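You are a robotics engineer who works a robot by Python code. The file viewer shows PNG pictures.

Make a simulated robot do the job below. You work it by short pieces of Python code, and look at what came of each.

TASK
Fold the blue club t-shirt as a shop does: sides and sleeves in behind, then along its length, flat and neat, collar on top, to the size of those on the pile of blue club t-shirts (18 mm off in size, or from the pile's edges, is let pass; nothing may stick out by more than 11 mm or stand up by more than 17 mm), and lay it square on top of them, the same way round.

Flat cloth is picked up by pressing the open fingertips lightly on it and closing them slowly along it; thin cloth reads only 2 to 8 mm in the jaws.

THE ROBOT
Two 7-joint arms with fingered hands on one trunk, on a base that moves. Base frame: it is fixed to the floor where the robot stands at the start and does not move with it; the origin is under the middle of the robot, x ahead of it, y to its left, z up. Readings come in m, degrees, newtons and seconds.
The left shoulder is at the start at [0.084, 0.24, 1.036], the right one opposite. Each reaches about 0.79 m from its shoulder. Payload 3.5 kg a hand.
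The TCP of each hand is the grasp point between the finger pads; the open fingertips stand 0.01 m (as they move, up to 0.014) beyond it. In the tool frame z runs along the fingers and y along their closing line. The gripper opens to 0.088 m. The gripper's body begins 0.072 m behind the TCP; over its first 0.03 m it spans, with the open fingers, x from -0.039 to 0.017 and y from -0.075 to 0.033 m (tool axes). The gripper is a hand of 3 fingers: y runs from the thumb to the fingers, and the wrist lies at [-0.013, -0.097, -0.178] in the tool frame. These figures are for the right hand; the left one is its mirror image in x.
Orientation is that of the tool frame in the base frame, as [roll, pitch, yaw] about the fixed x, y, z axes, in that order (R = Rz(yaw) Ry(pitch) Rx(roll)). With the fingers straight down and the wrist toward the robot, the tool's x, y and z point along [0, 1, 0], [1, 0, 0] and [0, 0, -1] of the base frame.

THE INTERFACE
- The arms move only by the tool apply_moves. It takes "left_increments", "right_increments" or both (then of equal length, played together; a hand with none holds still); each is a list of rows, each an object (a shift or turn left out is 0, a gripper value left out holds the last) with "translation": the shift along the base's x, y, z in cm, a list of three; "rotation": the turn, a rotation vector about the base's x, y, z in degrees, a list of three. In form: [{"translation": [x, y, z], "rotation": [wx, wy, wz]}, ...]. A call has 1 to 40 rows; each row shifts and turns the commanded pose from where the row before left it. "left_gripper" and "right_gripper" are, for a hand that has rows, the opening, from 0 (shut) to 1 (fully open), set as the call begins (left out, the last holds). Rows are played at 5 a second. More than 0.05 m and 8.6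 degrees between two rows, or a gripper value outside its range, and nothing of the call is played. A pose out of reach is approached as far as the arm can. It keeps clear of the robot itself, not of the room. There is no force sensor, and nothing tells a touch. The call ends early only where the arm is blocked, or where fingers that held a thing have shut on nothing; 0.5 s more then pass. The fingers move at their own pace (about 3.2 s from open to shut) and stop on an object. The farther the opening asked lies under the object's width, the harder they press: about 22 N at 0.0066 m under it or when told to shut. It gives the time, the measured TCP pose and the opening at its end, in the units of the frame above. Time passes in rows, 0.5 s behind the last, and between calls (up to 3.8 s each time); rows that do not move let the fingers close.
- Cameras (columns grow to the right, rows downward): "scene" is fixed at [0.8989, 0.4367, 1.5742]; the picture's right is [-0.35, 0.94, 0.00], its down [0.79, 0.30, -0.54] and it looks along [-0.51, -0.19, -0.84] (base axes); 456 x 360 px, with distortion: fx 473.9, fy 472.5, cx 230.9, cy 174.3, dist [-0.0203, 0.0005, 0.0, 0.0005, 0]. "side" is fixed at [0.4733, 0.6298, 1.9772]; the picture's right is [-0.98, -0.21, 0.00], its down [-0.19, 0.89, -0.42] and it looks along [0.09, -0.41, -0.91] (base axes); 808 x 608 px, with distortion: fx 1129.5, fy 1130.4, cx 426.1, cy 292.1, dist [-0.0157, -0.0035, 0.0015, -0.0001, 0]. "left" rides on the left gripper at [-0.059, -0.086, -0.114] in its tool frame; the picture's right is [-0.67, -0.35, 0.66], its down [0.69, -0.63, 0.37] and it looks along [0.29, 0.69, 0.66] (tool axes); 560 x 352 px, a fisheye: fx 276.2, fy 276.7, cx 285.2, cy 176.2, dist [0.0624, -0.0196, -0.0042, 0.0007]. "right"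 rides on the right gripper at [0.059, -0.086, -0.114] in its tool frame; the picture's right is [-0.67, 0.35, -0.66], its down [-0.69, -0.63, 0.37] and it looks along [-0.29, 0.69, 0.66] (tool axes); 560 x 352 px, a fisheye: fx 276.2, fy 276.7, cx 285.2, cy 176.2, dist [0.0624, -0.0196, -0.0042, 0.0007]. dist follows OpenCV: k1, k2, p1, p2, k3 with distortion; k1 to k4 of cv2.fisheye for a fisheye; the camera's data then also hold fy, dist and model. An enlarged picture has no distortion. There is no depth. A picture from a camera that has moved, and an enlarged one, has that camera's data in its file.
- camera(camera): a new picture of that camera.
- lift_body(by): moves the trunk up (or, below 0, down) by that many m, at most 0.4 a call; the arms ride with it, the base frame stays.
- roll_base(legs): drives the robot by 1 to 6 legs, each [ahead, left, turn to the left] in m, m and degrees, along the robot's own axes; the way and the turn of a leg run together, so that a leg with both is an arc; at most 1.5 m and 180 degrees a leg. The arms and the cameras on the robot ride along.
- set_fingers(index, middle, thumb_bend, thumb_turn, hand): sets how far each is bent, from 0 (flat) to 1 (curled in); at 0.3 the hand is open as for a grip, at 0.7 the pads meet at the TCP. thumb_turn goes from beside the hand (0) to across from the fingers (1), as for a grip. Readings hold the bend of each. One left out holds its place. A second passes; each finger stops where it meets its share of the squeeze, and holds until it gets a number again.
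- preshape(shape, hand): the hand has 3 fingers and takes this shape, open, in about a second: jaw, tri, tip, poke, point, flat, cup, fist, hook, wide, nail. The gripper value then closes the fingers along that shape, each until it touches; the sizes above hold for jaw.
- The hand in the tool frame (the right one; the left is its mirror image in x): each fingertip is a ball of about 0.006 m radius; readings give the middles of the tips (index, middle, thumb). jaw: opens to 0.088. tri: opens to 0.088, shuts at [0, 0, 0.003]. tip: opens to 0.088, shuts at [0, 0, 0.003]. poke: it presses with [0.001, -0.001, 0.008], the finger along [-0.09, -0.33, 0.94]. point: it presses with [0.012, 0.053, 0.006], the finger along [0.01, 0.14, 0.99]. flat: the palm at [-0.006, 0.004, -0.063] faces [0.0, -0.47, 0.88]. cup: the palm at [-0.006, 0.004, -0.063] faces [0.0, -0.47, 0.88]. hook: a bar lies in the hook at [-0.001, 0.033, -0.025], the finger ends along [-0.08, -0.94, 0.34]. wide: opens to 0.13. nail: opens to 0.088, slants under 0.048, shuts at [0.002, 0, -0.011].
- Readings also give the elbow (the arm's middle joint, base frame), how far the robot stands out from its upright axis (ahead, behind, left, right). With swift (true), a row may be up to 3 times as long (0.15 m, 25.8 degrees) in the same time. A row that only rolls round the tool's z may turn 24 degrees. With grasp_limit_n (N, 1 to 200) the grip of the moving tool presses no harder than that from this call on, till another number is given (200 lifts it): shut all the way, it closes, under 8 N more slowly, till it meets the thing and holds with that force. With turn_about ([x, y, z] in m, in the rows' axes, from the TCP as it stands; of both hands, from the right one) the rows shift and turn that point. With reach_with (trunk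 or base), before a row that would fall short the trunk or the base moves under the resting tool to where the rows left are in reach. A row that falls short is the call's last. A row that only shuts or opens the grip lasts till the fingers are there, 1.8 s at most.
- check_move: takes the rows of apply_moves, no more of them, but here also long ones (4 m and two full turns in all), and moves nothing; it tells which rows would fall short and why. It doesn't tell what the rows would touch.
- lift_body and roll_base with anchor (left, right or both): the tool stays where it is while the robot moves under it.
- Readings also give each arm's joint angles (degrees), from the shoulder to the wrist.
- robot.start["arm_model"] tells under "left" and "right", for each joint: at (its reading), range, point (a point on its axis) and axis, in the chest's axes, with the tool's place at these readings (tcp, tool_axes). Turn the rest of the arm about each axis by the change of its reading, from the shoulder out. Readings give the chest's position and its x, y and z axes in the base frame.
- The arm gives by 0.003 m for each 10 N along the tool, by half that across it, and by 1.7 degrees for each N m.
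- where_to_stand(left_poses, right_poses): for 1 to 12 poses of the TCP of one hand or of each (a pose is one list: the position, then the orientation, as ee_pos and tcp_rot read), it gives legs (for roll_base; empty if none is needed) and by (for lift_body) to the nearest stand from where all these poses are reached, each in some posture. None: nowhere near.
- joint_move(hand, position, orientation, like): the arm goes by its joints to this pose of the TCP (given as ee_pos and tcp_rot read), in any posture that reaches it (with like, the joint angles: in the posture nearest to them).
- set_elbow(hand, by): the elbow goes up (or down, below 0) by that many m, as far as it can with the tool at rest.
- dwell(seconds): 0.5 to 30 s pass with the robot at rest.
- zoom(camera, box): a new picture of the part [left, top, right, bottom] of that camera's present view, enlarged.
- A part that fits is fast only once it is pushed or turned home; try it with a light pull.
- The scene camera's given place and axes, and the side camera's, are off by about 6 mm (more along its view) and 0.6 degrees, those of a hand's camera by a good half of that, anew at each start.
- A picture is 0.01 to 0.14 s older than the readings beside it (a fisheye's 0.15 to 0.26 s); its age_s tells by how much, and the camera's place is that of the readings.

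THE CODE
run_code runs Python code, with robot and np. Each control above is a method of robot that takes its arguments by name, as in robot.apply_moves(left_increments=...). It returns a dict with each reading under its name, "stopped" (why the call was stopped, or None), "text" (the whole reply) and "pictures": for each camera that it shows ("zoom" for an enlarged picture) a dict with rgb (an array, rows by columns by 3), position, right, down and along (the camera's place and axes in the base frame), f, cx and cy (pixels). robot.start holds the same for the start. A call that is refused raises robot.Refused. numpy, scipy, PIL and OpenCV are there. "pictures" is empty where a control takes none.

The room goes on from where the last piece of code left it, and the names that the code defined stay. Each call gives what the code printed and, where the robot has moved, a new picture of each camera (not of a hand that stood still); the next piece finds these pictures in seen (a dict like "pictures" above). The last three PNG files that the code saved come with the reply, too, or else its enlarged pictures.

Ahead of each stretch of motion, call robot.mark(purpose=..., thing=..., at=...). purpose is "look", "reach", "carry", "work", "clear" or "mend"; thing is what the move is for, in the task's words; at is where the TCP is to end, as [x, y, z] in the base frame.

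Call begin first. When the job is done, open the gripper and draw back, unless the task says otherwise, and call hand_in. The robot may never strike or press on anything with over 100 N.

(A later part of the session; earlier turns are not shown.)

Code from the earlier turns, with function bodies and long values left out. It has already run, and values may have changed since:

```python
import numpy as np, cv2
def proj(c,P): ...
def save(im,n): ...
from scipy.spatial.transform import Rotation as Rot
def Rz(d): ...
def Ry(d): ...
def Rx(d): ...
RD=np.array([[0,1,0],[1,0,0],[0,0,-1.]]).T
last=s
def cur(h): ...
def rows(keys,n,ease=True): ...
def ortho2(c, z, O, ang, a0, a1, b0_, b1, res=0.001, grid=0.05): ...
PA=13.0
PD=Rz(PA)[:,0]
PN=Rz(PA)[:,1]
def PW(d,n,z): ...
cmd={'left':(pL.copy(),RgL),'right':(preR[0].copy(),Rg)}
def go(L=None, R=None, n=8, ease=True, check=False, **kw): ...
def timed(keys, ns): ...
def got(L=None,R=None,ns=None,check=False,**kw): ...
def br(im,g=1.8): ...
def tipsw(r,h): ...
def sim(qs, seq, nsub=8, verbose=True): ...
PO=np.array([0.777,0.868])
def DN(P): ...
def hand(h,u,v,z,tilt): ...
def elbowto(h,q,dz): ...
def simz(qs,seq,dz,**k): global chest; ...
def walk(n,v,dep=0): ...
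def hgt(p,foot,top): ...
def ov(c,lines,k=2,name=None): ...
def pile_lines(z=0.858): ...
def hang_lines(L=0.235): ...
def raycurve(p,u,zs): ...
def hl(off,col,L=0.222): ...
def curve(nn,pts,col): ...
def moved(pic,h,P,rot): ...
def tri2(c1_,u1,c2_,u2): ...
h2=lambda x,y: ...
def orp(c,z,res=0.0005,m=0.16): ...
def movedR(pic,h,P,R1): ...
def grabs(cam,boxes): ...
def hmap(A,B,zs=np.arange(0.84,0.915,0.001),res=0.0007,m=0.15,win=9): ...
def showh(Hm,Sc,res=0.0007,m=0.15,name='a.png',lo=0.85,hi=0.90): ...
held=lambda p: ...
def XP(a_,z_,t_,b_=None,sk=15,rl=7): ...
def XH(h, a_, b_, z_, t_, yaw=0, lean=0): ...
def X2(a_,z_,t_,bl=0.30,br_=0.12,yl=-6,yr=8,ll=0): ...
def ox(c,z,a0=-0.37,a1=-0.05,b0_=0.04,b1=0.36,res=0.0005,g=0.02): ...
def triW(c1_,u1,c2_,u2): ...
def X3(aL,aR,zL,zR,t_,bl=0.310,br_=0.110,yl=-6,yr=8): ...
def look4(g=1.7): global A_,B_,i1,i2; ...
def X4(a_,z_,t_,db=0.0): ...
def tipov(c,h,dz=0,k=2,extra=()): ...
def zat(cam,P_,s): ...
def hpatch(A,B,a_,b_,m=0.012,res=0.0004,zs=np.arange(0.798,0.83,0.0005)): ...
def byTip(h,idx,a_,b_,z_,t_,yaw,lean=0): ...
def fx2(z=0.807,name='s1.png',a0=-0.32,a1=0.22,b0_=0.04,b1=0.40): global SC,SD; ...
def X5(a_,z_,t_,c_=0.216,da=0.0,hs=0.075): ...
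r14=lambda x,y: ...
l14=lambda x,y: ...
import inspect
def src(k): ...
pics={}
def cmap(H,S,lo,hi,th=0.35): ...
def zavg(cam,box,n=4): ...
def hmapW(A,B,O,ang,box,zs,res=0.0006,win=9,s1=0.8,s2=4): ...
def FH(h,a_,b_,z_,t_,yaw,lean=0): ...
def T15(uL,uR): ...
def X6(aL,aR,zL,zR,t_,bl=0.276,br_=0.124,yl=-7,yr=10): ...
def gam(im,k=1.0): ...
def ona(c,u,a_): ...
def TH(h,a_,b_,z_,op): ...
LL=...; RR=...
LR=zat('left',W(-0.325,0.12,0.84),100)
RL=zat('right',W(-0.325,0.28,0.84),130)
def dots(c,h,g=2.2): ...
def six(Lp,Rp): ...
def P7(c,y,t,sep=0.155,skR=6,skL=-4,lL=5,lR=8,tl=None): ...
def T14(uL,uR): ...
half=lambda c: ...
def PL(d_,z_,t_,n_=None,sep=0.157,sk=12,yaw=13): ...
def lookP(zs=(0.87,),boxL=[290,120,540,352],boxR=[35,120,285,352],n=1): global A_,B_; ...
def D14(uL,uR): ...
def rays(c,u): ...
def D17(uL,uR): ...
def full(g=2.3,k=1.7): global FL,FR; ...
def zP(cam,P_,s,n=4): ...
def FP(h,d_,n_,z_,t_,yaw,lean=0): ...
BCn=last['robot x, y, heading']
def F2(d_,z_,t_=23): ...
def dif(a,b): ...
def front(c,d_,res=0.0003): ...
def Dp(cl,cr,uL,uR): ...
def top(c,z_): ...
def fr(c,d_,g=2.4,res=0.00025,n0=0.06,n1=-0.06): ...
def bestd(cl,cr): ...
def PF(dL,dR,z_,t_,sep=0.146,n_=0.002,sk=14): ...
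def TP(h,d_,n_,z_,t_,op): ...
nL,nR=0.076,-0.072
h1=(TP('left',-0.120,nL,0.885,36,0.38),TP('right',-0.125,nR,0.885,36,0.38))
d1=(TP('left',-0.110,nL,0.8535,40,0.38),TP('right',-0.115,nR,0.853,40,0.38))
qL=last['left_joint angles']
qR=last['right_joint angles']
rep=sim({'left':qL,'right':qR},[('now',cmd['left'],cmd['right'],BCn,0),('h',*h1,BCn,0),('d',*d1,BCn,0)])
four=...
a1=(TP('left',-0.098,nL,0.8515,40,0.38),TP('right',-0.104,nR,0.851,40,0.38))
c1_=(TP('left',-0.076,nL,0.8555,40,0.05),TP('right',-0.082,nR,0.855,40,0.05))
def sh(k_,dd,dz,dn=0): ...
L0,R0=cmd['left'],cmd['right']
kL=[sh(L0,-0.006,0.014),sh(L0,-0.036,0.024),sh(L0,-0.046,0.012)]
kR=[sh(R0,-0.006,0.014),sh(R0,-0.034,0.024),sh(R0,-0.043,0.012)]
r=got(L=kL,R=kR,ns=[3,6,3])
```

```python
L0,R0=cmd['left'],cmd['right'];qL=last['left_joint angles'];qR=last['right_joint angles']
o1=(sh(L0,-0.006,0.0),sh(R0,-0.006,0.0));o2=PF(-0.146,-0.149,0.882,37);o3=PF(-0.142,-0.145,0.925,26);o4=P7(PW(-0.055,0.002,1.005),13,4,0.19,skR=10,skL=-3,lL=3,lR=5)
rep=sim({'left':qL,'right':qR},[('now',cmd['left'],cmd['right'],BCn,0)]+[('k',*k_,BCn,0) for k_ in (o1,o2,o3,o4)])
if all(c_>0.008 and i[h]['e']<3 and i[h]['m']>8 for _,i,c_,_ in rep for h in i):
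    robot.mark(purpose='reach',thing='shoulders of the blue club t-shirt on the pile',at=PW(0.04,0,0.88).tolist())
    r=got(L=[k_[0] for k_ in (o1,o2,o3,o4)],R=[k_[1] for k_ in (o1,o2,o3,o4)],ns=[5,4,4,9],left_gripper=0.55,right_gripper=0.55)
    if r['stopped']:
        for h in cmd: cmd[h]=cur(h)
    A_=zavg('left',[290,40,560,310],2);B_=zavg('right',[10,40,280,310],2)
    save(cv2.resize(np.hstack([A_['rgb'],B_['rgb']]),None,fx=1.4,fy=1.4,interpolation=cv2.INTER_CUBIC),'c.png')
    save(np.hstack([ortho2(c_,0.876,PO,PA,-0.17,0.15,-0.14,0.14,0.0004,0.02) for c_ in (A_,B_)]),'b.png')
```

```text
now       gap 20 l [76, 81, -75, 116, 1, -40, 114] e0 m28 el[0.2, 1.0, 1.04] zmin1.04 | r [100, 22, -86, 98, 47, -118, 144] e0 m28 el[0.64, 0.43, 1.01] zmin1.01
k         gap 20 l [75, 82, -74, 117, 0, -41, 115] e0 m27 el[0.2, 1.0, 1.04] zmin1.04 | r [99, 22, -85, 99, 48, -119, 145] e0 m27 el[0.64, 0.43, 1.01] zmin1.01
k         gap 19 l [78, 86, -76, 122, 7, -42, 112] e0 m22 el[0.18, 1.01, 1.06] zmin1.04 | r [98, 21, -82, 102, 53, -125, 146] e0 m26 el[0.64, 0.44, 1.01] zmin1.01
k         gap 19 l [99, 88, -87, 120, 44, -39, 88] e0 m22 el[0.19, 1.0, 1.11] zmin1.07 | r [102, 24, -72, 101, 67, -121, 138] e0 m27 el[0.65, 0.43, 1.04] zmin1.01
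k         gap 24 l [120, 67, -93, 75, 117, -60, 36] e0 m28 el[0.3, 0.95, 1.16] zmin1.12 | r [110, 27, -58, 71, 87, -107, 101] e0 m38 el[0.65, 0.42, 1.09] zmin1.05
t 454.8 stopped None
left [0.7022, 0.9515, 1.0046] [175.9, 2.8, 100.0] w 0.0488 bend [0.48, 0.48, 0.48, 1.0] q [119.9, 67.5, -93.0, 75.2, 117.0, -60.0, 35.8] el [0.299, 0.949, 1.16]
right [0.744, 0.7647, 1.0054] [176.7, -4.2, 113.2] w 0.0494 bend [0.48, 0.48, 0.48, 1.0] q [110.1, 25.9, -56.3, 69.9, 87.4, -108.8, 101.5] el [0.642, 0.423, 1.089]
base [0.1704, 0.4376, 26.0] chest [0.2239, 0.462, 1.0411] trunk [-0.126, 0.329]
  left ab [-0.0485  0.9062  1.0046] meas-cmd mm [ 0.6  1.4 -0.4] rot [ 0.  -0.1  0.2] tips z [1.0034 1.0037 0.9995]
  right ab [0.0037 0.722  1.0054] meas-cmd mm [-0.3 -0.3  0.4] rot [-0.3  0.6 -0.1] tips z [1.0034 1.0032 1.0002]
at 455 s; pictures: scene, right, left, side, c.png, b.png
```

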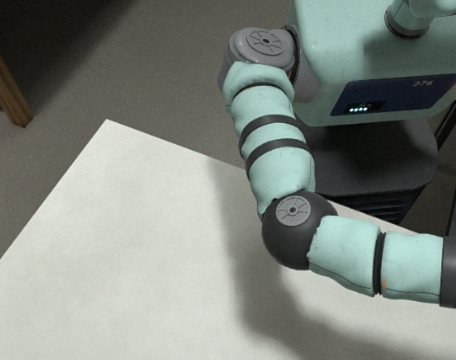

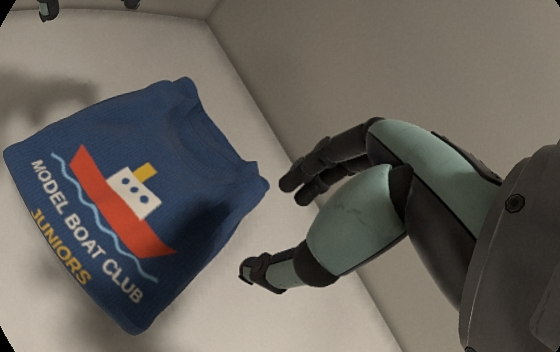

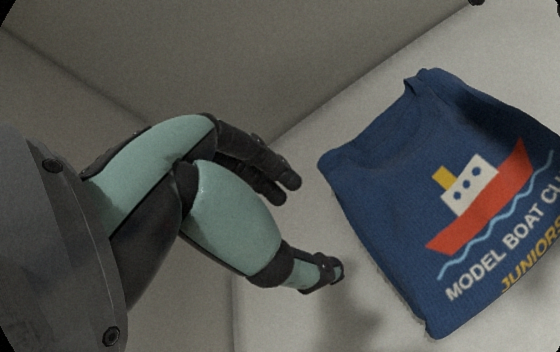

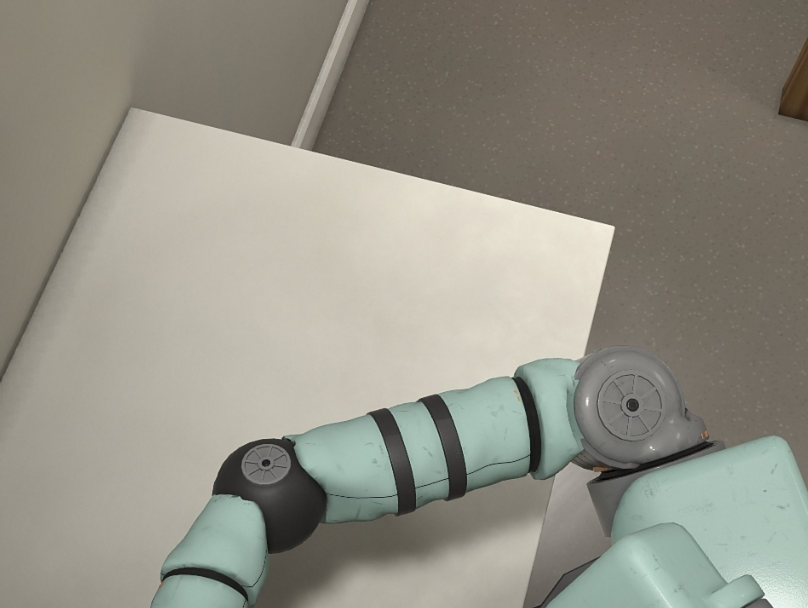

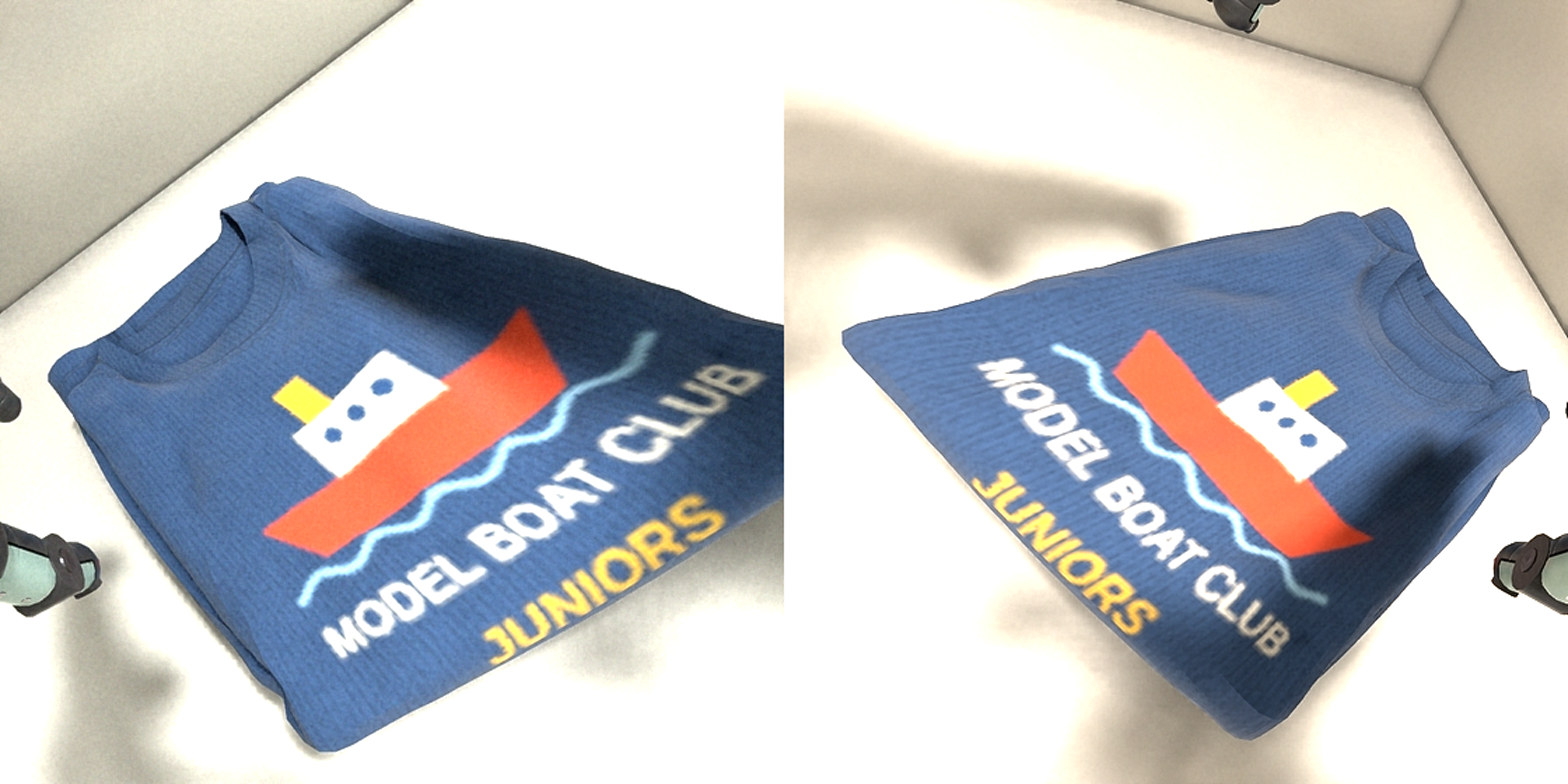

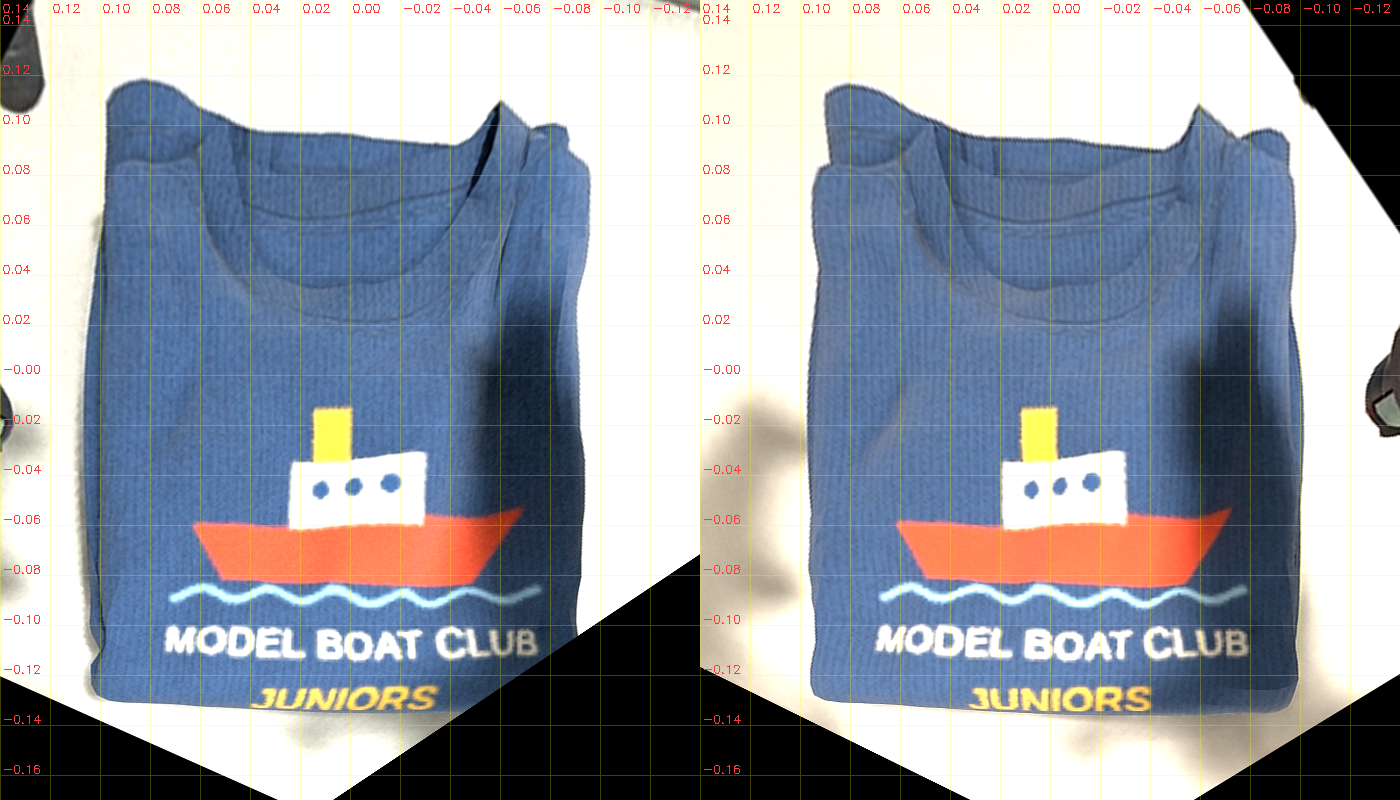

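```python
E1=zP('left',PW(0.085,0.07,0.877),64,3);E2=zP('right',PW(0.085,0.07,0.877),60,3);E3=zP('left',PW(0.085,-0.07,0.877),60,3);E4=zP('right',PW(0.085,-0.07,0.877),64,3)
save(br(np.vstack([np.hstack([E1['rgb'],E2['rgb']]),np.hstack([E3['rgb'],E4['rgb']])]),1.35),'a.png')
Hh,Sc=hmapW(A_,B_,PO,PA,(-0.14,0.13,-0.12,0.12),np.arange(0.855,0.90,0.001),res=0.0006,win=8)
im=cmap(Hh,Sc,0.85,0.90,0.3);save(np.hstack([im,cv2.resize(ortho2(A_,0.88,PO,PA,-0.14,0.13,-0.12,0.12,0.0006,0.02),im.shape[1::-1])]),'b.png')
```

```text
at 455 s; pictures: a.png, b.png
```

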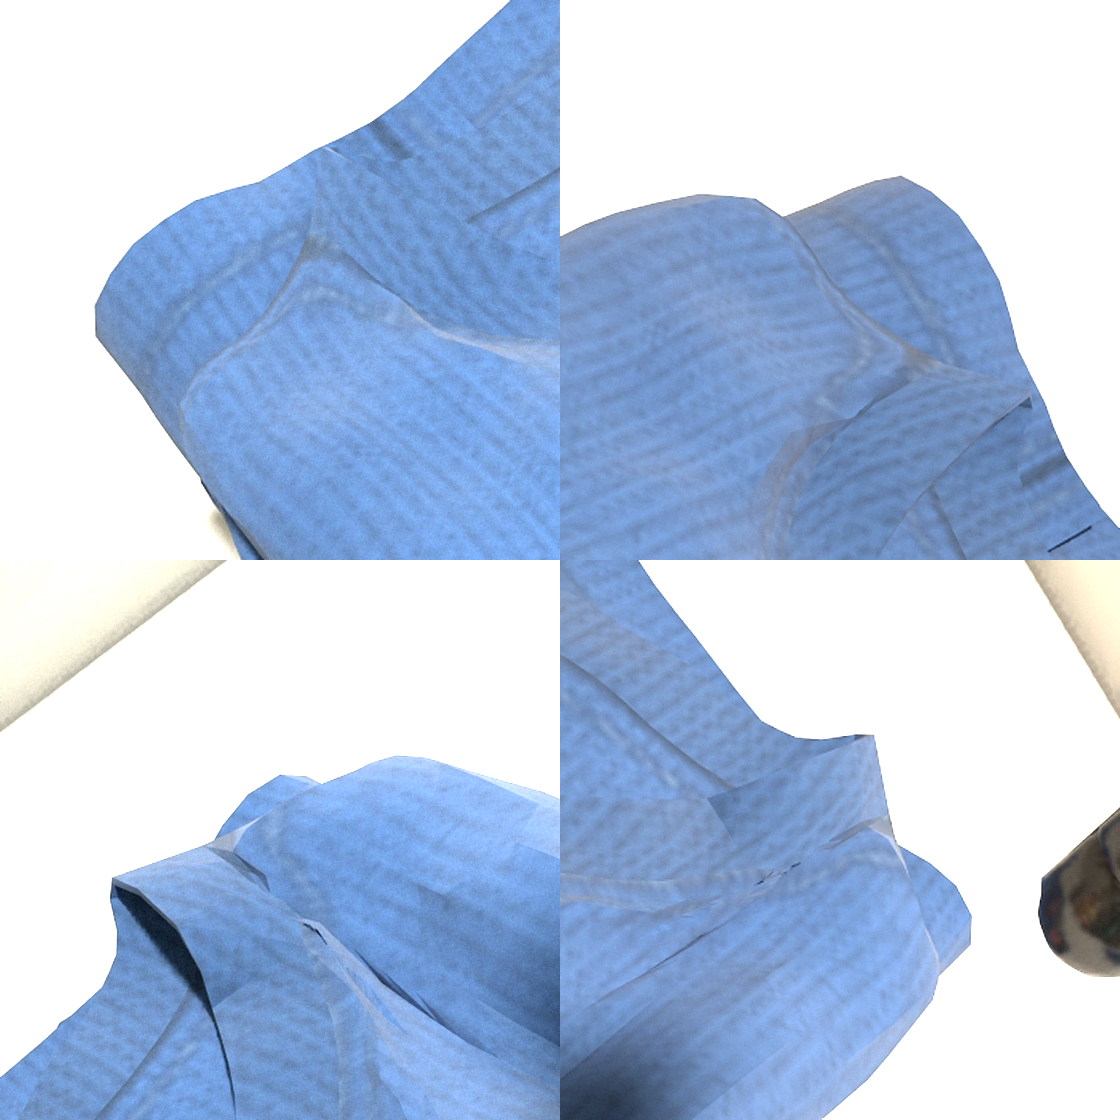

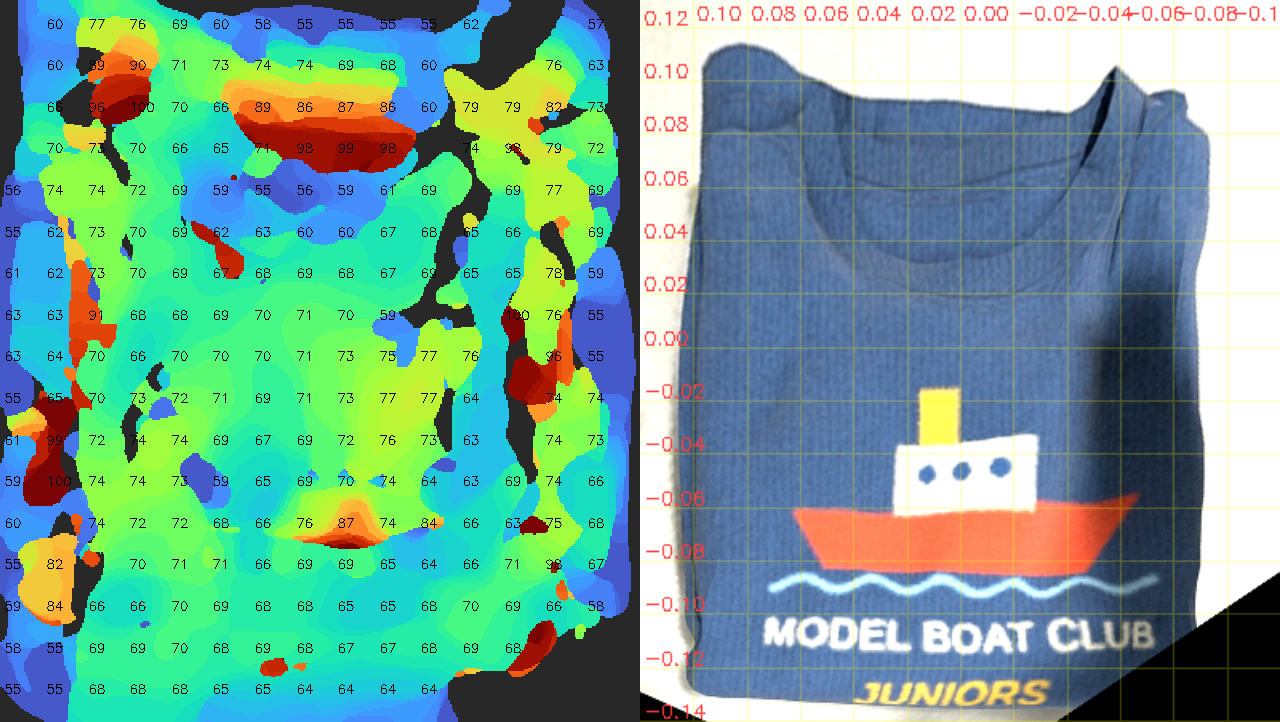

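```python
for nm,u1,u2 in [('L tip',(324,149),(470,402)),('hem corner L',(96,320),(341,177)),('hem mid',(165,215),(410,232)),('L shoulder',(183,404),(195,198)),('L sh mid',(255,328),(272,290)),('L neck root',(312,238),(358,362)),('seam',(472,219),(372,492))]:
    print(nm,tri2(E1,u1,E2,u2))
for nm,u1,u2 in [('R tip',(112,320),(313,175)),('R neck root',(222,284),(325,262)),('R shoulder',(400,196),(378,415)),('R hem',(281,215),(411,356)),('wrinkle',(310,365),(210,315))]:
    print(nm,tri2(E3,u1,E4,u2))
qL=last['left_joint angles'];qR=last['right_joint angles']
def PS(dL,dR,z_,t_,nl=0.078,nr=-0.076,sk=13,zR=None):
    L_=P7(PW(dL,nl,z_),13,t_,0,skL=-3,lL=4)[0];R_=P7(PW(dR,nr,z_ if zR is None else zR),13,t_,0,skR=sk,lR=8)[1];return L_,R_
for d_,t_ in [(0.06,8),(0.06,12),(0.07,12),(0.07,16),(0.08,16),(0.08,20),(0.09,24),(0.10,28)]:
    k_=PS(d_,d_,0.879,t_);rp=sim({'left':qL,'right':qR},[('now',cmd['left'],cmd['right'],BCn,0),('k',*k_,BCn,0)],verbose=False);i=rp[-1][1]
    print(d_,t_,f"L e{i['left']['e']:.0f} j4 {i['left']['q'][3]:.0f} R e{i['right']['e']:.0f} j4 {i['right']['q'][3]:.0f}",robot.check_move(left_increments=timed([cmd['left'],k_[0]],[10]),right_increments=timed([cmd['right'],k_[1]],[10]))['text'][:120].replace('\n',' '))
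```

```text
L tip (array([0.1094, 0.0497, 0.8678]), np.float64(1.5))
hem corner L (array([0.1274, 0.0984, 0.8618]), np.float64(1.0))
hem mid (array([0.1134, 0.0754, 0.8791]), np.float64(0.9))
L shoulder (array([0.0852, 0.0936, 0.8738]), np.float64(0.5))
L sh mid (array([0.0884, 0.0774, 0.8707]), np.float64(0.8))
L neck root (array([0.0921, 0.0611, 0.8717]), np.float64(2.1))
seam (array([0.0778, 0.0421, 0.8669]), np.float64(0.7))
R tip (array([ 0.1087, -0.0597,  0.8763]), np.float64(0.5))
R neck root (array([ 0.0954, -0.0718,  0.8771]), np.float64(0.1))
R shoulder (array([ 0.0835, -0.096 ,  0.8746]), np.float64(0.1))
R hem (array([ 0.1131, -0.0951,  0.8614]), np.float64(0.8))
wrinkle (array([ 0.0704, -0.0657,  0.8747]), np.float64(0.0))
0.06 8 L e0 j4 31 R e0 j4 30 every row is in reach left fingertips at the last pose, as now bent (base frame): [[0.848, 0.958, 0.879], [0.846, 0.972,
0.06 12 L e0 j4 41 R e0 j4 38 every row is in reach left fingertips at the last pose, as now bent (base frame): [[0.848, 0.958, 0.881], [0.846, 0.972,
0.07 12 L e0 j4 32 R e0 j4 30 every row is in reach left fingertips at the last pose, as now bent (base frame): [[0.858, 0.961, 0.881], [0.856, 0.975,
0.07 16 L e0 j4 41 R e0 j4 38 every row is in reach left fingertips at the last pose, as now bent (base frame): [[0.858, 0.961, 0.883], [0.855, 0.975,
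0.08 16 L e0 j4 32 R e0 j4 30 every row is in reach left fingertips at the last pose, as now bent (base frame): [[0.868, 0.963, 0.883], [0.865, 0.977,
0.08 20 L e0 j4 40 R e0 j4 37 every row is in reach left fingertips at the last pose, as now bent (base frame): [[0.868, 0.963, 0.886], [0.865, 0.977,
0.09 24 L e0 j4 38 R e0 j4 36 every row is in reach left fingertips at the last pose, as now bent (base frame): [[0.877, 0.965, 0.888], [0.874, 0.979,
0.1 28 L e0 j4 36 R e0 j4 34 every row is in reach left fingertips at the last pose, as now bent (base frame): [[0.885, 0.967, 0.89], [0.883, 0.98, 0
at 455 s; pictures: scene, side
```

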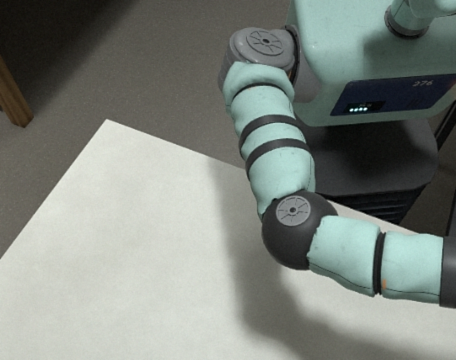

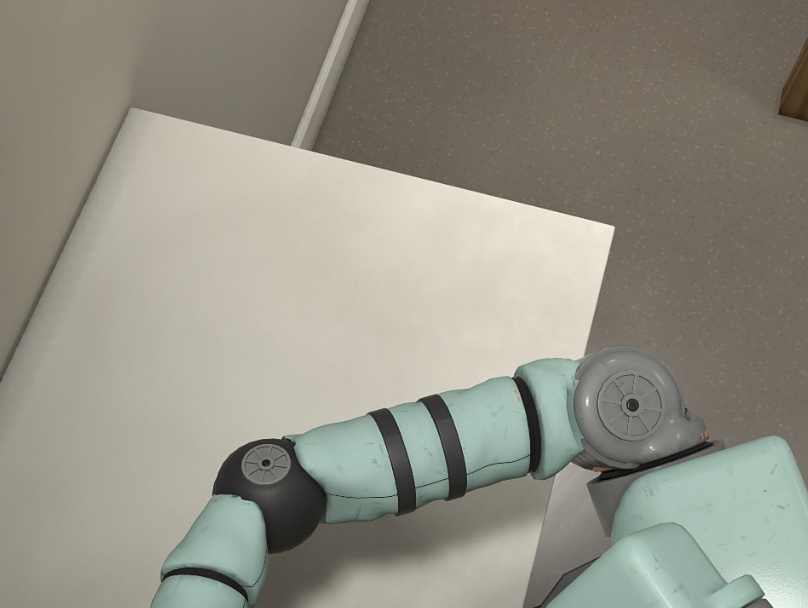

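```python
def RS(h,t_):
    return Rz(13)@Rz(3)@Ry(-t_)@Rx(-1)@RD if h=='left' else Rz(13)@Rz(13)@Ry(-t_)@Rx(8)@RD
def TS(h,d_,n_,z_,t_,op):
    R_=RS(h,t_);y_=-0.007-0.043*op
    return (PW(d_,n_,z_)-R_@np.array([0,y_,0.003-0.002*op]),R_)
qL=last['left_joint angles'];qR=last['right_joint angles']
hv=(TS('left',0.062,0.077,0.892,14,0.3),TS('right',0.062,-0.086,0.894,14,0.3))
dn_=(TS('left',0.064,0.077,0.864,14,0.3),TS('right',0.064,-0.086,0.864,14,0.3))
mid=(TS('left',0.03,0.082,0.945,10,0.3),TS('right',0.03,-0.088,0.945,10,0.3))
rep=sim({'left':qL,'right':qR},[('now',cmd['left'],cmd['right'],BCn,0),('mid',*mid,BCn,0),('hv',*hv,BCn,0),('dn',*dn_,BCn,0)])
print(DN(dn_[0][0]),DN(dn_[1][0]))
ck=robot.check_move(left_increments=timed([cmd['left'],mid[0],hv[0],dn_[0]],[6,6,4]),right_increments=timed([cmd['right'],mid[1],hv[1],dn_[1]],[6,6,4]))['text'];print(ck[:400])
if ck.startswith('every') and all(c_>0.008 for _,i,c_,_ in rep):
    r=got(L=[mid[0],hv[0]],R=[mid[1],hv[1]],ns=[6,6],left_gripper=0.3,right_gripper=0.3)
    print(DN(tipsw(r,'left')),DN(tipsw(r,'right')))
    def four2(dz=0,g=0.7):
        global LL,RR,LR,RL
        pl,pr=PW(0.09,0.078,0.878),PW(0.09,-0.082,0.878)
        LL=zP('left',pl,130,2);RL=zP('right',pl,100,2);LR=zP('left',pr,100,2);RR=zP('right',pr,130,2)
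        f=lambda c,h:tipov(dict(c,rgb=(c['rgb']*g).astype(np.uint8)),h,dz,1) if dz else br(c['rgb'],g*1.9)
        save(np.vstack([np.hstack([f(LL,'left'),f(RL,'left')]),np.hstack([f(LR,'right'),f(RR,'right')])]),'a.png')
    four2(-0.024)
```

```text
now       gap 57 l [120, 67, -93, 75, 117, -60, 36] e0 m47 el[0.3, 0.95, 1.16] zmin1.16 | r [109, 27, -56, 71, 87, -108, 101] e0 m50 el[0.65, 0.43, 1.09] zmin1.09
mid       gap 37 l [113, 45, -93, 46, 110, -49, 32] e0 m44 el[0.4, 0.9, 1.11] zmin1.11 | r [105, 20, -56, 46, 69, -75, 73] e0 m43 el[0.63, 0.45, 1.05] zmin1.05
hv        gap 31 l [106, 36, -92, 34, 107, -40, 24] e0 m32 el[0.42, 0.87, 1.07] zmin1.07 | r [103, 15, -60, 34, 61, -60, 67] e0 m32 el[0.62, 0.47, 1.03] zmin1.03
dn        gap 31 l [104, 34, -91, 31, 107, -37, 22] e0 m29 el[0.43, 0.87, 1.05] zmin1.05 | r [101, 14, -61, 32, 59, -56, 66] e0 m30 el[0.62, 0.47, 1.02] zmin1.02
[[0.0827 0.078  0.8711]] [[ 0.0823 -0.0821  0.8711]]
every row is in reach
left fingertips at the last pose, as now bent (base frame): [[0.87, 0.967, 0.874], [0.866, 0.98, 0.875], [0.812, 0.955, 0.86]]
right fingertips at the last pose, as now bent (base frame): [[0.9, 0.825, 0.875], [0.907, 0.813, 0.874], [0.849, 0.794, 0.861]]
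t 458.4 stopped None
left [0.8379, 0.9634, 0.8989] [166.0, 1.1, 105.9] w 0.0264 bend [0.58, 0.58, 0.58, 1.0] q [106.1, 38.1, -89.9, 35.9, 105.0, -40.2, 25.9] el [0.417, 0.875, 1.069]
right [0.8736, 0.8058, 0.9017] [166.3, -7.8, 118.0] w 0.0262 bend [0.58, 0.58, 0.58, 1.0] q [103.3, 14.9, -58.2, 34.1, 60.9, -61.1, 66.7] el [0.619, 0.462, 1.035]
base [0.1704, 0.4376, 26.0] chest [0.2244, 0.4621, 1.041] trunk [-0.126, 0.329]
  left ab [0.0864 0.9257 0.8989] meas-cmd mm [-0.2  1.2 -0.2] rot [-0.1 -0.   0.1] tips z [0.9    0.9002 0.8923]
  right ab [0.1308 0.7703 0.9017] meas-cmd mm [-0.1 -0.3  0.6] rot [-0.2  0.4  0.1] tips z [0.9039 0.9027 0.8952]
[[0.0999 0.0757 0.9   ]
 [0.0992 0.0893 0.9002]
 [0.0617 0.078  0.8923]] [[ 0.0979 -0.0732  0.9039]
 [ 0.1004 -0.0864  0.9027]
 [ 0.0617 -0.0867  0.8952]]
at 458 s; pictures: scene, right, left, side, a.png
```

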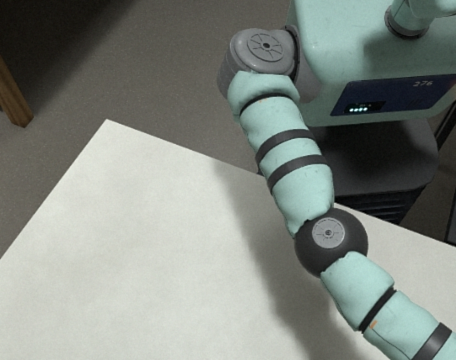

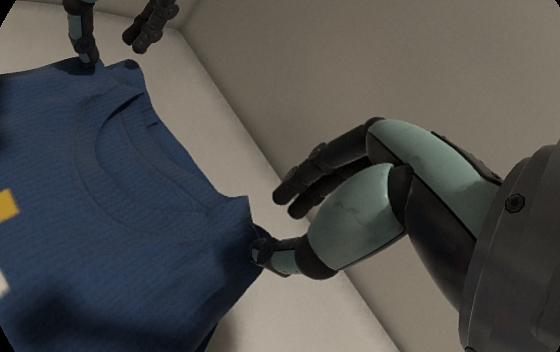

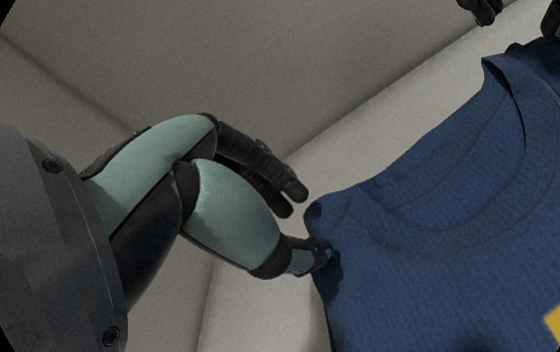

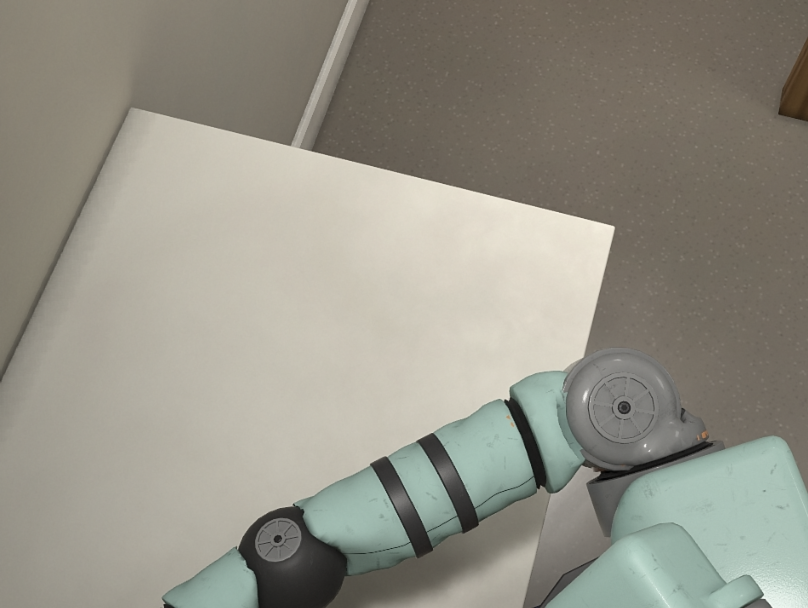

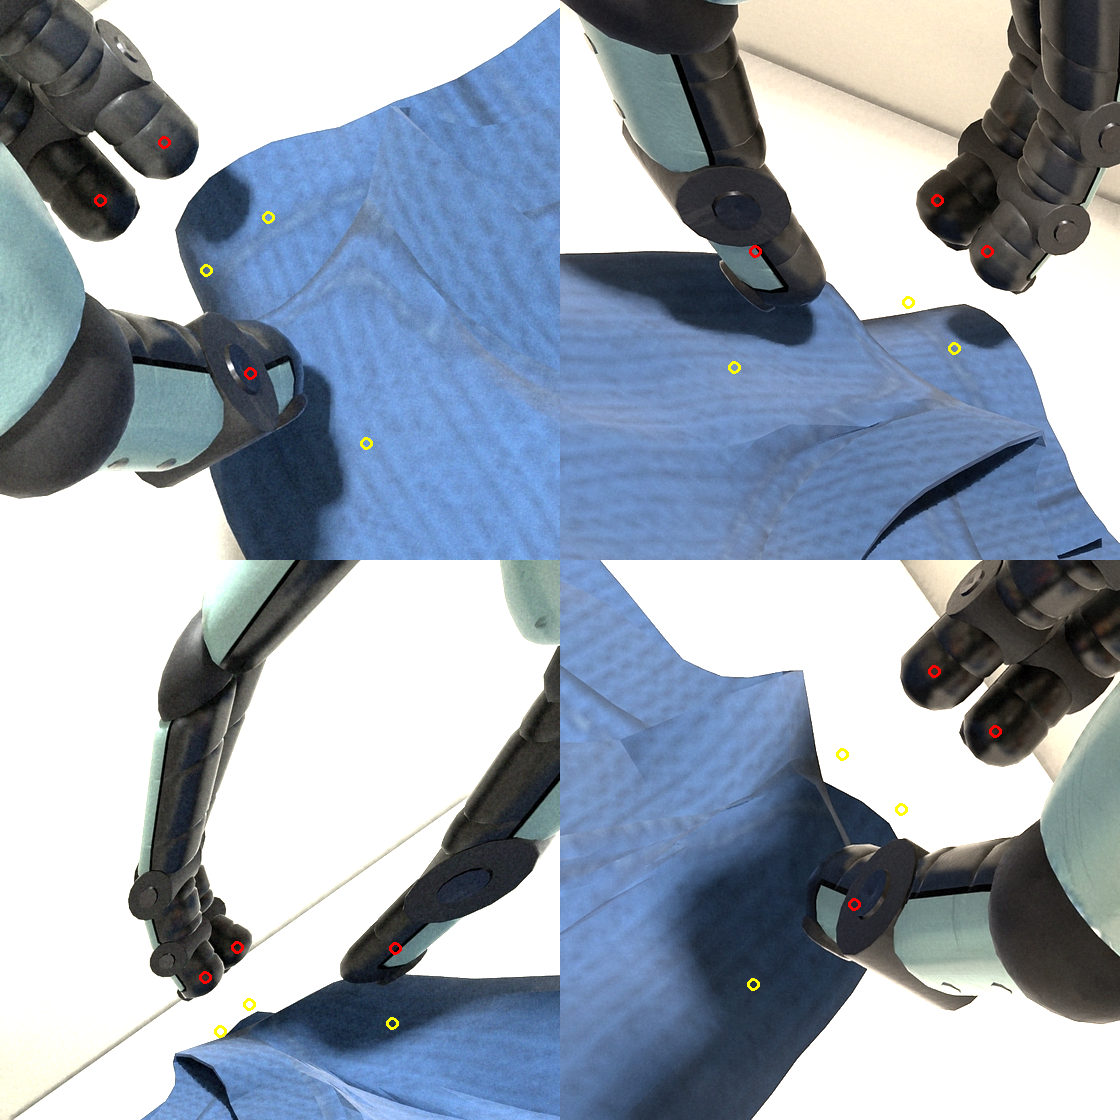

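```python
qL=last['left_joint angles'];qR=last['right_joint angles']
dn_=(TS('left',0.058,0.075,0.8675,10,0.35),TS('right',0.059,-0.087,0.868,10,0.35))
rep=sim({'left':qL,'right':qR},[('now',cmd['left'],cmd['right'],BCn,0),('dn',*dn_,BCn,0)])
ck=robot.check_move(left_increments=rows([cmd['left'],dn_[0]],6),right_increments=rows([cmd['right'],dn_[1]],6))['text'];print(ck[:300])
if ck.startswith('every'):
    r=go(L=[dn_[0]],R=[dn_[1]],n=6,left_gripper=0.35,right_gripper=0.35)
    print(r['left_fingertips'],r['right_fingertips']);print(DN(tipsw(r,'left')),DN(tipsw(r,'right')))
    four2(0,0.75)
```

```text
now       gap 31 l [106, 36, -89, 34, 106, -40, 25] e0 m32 el[0.42, 0.87, 1.06] zmin1.06 | r [103, 15, -58, 34, 60, -60, 67] e0 m32 el[0.62, 0.47, 1.03] zmin1.03
dn        gap 28 l [104, 29, -85, 21, 111, -46, 16] e0 m19 el[0.44, 0.85, 1.05] zmin1.05 | r [104, 10, -57, 22, 64, -57, 58] e0 m20 el[0.6, 0.49, 1.03] zmin1.03
every row is in reach
left fingertips at the last pose, as now bent (base frame): [[0.857, 0.961, 0.874], [0.853, 0.975, 0.874], [0.819, 0.955, 0.867]]
right fingertips at the last pose, as now bent (base frame): [[0.888, 0.819, 0.875], [0.894, 0.806, 0.873], [0.856, 0.797, 0.869]]
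t 460.8 stopped None
left [0.8375, 0.9608, 0.873] [169.7, 1.1, 105.9] w 0.0312 bend [0.56, 0.56, 0.56, 1.0] q [104.1, 33.0, -86.3, 26.9, 109.2, -44.6, 19.4] el [0.431, 0.856, 1.05]
right [0.874, 0.8047, 0.874] [170.0, -8.0, 117.5] w 0.0314 bend [0.56, 0.56, 0.55, 1.0] q [104.1, 10.9, -58.8, 24.4, 65.6, -58.0, 60.0] el [0.605, 0.479, 1.031]
base [0.1704, 0.4376, 26.0] chest [0.2251, 0.4621, 1.0398] trunk [-0.126, 0.329]
  left ab [0.0861 0.923  0.873 ] meas-cmd mm [ 0.4  0.8 -0.6] rot [-0.  -0.3  0.1] tips z [0.874  0.873  0.8676]
  right ab [0.1313 0.7692 0.874 ] meas-cmd mm [ 0.6 -0.9 -0.1] rot [0.1 0.1 0.1] tips z [0.8754 0.8732 0.8678]
[[-0.0052, 0.0213, 0.003], [0.0088, 0.0209, 0.0036], [0.0003, -0.0219, 0.0015]] [[0.005, 0.0219, 0.0031], [-0.0096, 0.0211, 0.0032], [0.0002, -0.0221, 0.0025]]
[[0.1016 0.0727 0.874 ]
 [0.1006 0.0867 0.873 ]
 [0.0586 0.0759 0.8676]] [[ 0.1005 -0.0733  0.8754]
 [ 0.1033 -0.0874  0.8732]
 [ 0.0594 -0.0878  0.8678]]
at 467 s; pictures: scene, right, left, side, a.png
```

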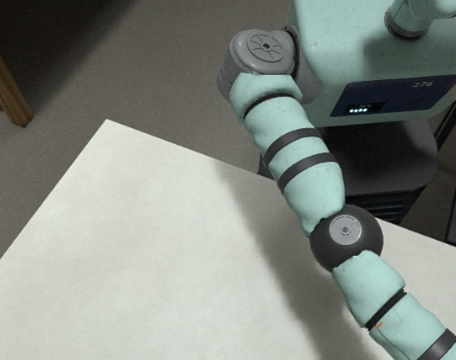

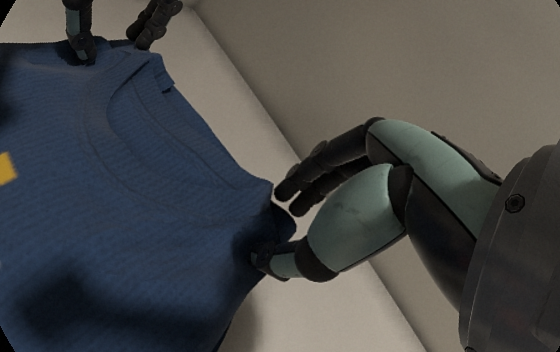

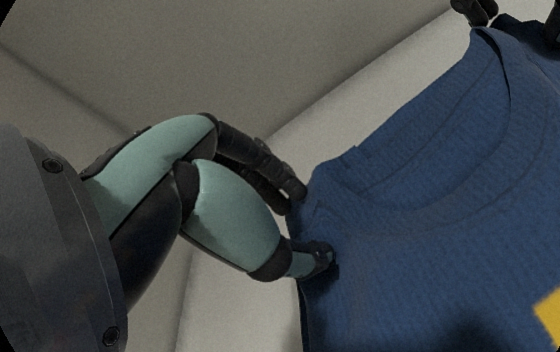

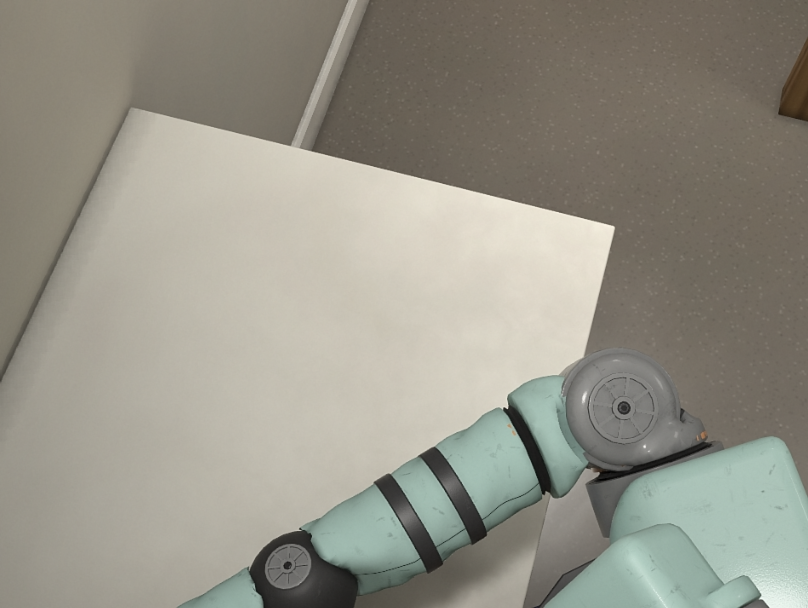

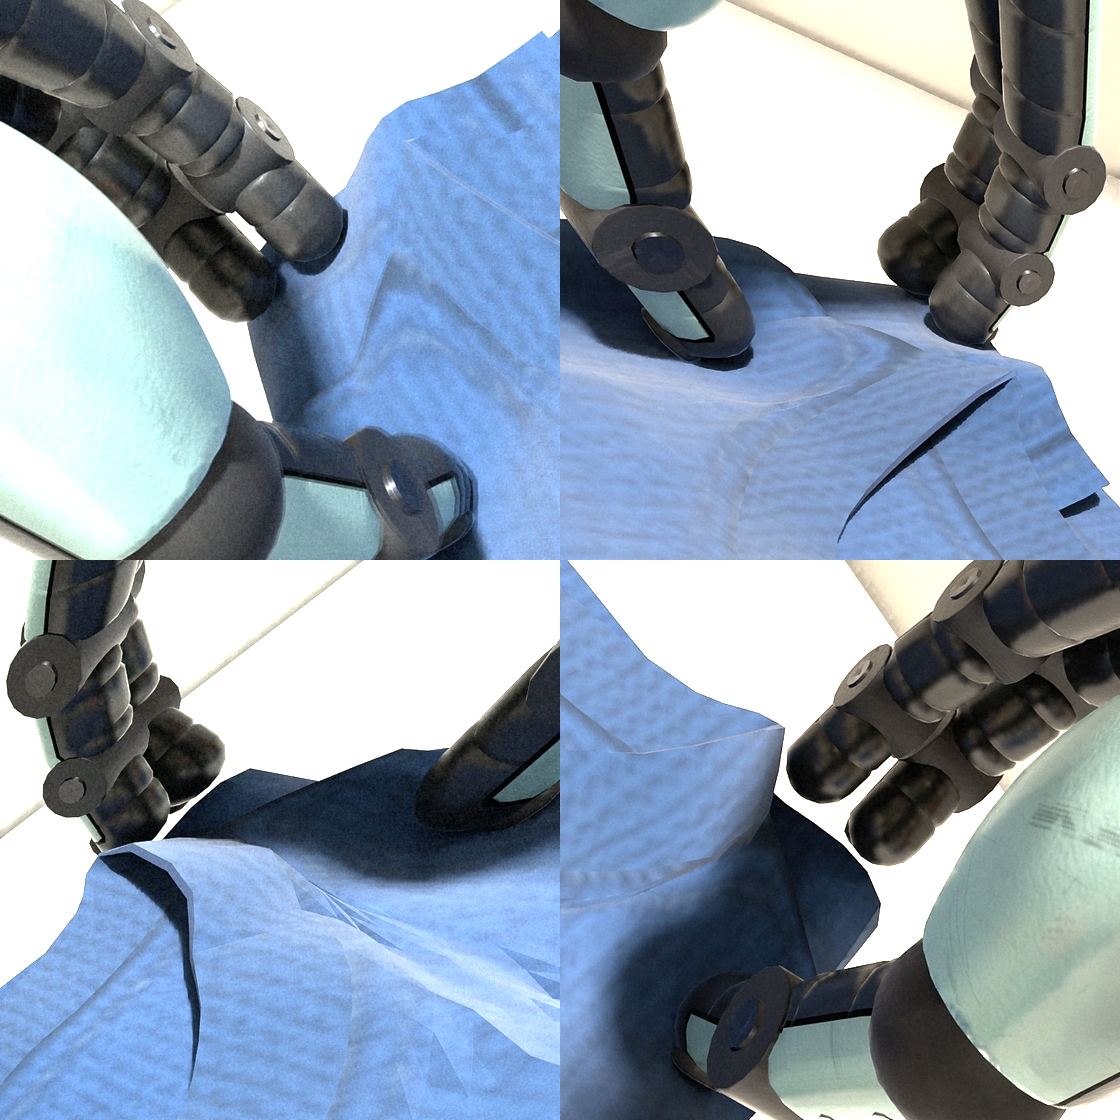

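```python
for nm,u1,u2 in [('L neck root',(390,255),(360,350)),('L mid',(355,372),(270,318)),('L tip',(405,140),(455,375)),('flap corner',(546,33),(548,487))]: print(nm,tri2(LL,u1,RL,u2))
for nm,u1,u2 in [('R neck root',(235,285),(210,260)),('R hem corner',(248,210),(320,345)),('R tip',(100,293),(222,167)),('R sh',(320,220),(252,410))]: print(nm,tri2(LR,u1,RR,u2))
for nm,u1,u2 in [('L index ball',(305,235),(405,310)),('L mid ball',(237,285),(355,255)),('thumb end',(455,500),(165,335))]: print(nm,tri2(LL,u1,RL,u2))
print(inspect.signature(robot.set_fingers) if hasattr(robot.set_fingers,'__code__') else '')
```

```text
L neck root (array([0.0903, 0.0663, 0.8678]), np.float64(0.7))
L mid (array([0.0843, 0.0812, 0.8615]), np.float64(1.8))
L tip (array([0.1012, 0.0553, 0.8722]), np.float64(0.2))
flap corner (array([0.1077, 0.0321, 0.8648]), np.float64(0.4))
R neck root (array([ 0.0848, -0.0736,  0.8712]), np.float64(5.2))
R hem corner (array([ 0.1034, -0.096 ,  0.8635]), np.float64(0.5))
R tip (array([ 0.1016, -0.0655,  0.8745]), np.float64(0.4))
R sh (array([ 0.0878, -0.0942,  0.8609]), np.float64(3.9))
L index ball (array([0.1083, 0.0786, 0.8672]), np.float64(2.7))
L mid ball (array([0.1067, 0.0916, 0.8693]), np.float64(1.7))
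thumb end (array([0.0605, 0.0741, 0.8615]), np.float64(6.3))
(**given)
at 467 s; pictures: none, as the robot has not moved
```

```python
print({k:v for k,v in last.items() if k not in ('text','pictures') and ('stand' in k or 'chest' in k or 'trunk' in k or 'robot' in k)})
k_=(PW(0.082,0.077,0.872),RS('left',-14))
print(robot.check_move(left_increments=timed([cmd['left'],k_],[8]))['text'][:900])
rp=Rot.from_matrix(k_[1]).as_euler('xyz',degrees=True)
print(robot.where_to_stand(left_poses=[k_[0].tolist()+rp.tolist()])['text'][:400])
im=cv2.resize(br(SC['rgb'],2.0),None,fx=2.5,fy=2.5,interpolation=cv2.INTER_CUBIC).copy()
for z_,col in ((0.05,(255,0,0)),(0.2,(255,255,0))):
  for x_,y_ in [(x_,y_) for x_ in np.arange(-0.3,0.301,0.05) for y_ in (-0.25,0.25)]+[(0.3,y_) for y_ in np.arange(-0.25,0.25,0.05)]:
    u_=proj(SC,np.array([-0.2031,0.254,z_])+Rz(-3.4)@[x_,y_,0])[0]*2.5;cv2.circle(im,(int(u_[0]),int(u_[1])),3,col,-1)
save(im,'a.png')
cands=[(n_,p_) for n_,p_ in pics.values() if n_ in ('V3','V1','V2','R2','P0.right','P0.left','c','p')]
save(np.vstack([np.hstack([cv2.resize(br(p_['rgb'],2.0),(560,352)) for n_,p_ in cands[i:i+2]]) for i in range(0,len(cands)//2*2,2)]),'b.png');print([n_ for n_,p_ in cands])
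```

```text
{'trunk travel left (down, up)': [-0.126, 0.329], 'robot x, y, heading': [0.1704, 0.4376, 26.0], 'stands out': [0.88, 0.26, 0.33, 0.31], 'chest position': [0.2251, 0.4621, 1.0398], 'chest axes': [[0.8601, 0.4231, -0.2849], [-0.4416, 0.8972, -0.0005], [0.2554, 0.1262, 0.9586]]}
left hand would fall short: row 2, 3, 4, 5, 6, 7, 8 (row 2: the arm is stretched; short by 0.0 m and 3.0 degrees; no clear posture reaches the last pose from here; it does with the base 0.2 m ahead and 0.0 to the left; with reach_with the robot looks for a place from which the rows are in reach)
left fingertips at the last pose, as now bent (base frame): [[0.86, 0.963, 0.864], [0.856, 0.976, 0.864], [0.818, 0.956, 0.875]]
legs: [[0.15, -0.075, 0.0], [0.0, 0.0, -15.0]]
by: 0.0
['P0.right', 'P0.left', 'c', 'p', 'V1', 'V2', 'R2', 'V3']
at 473 s; pictures: scene, side, a.png, b.png
```

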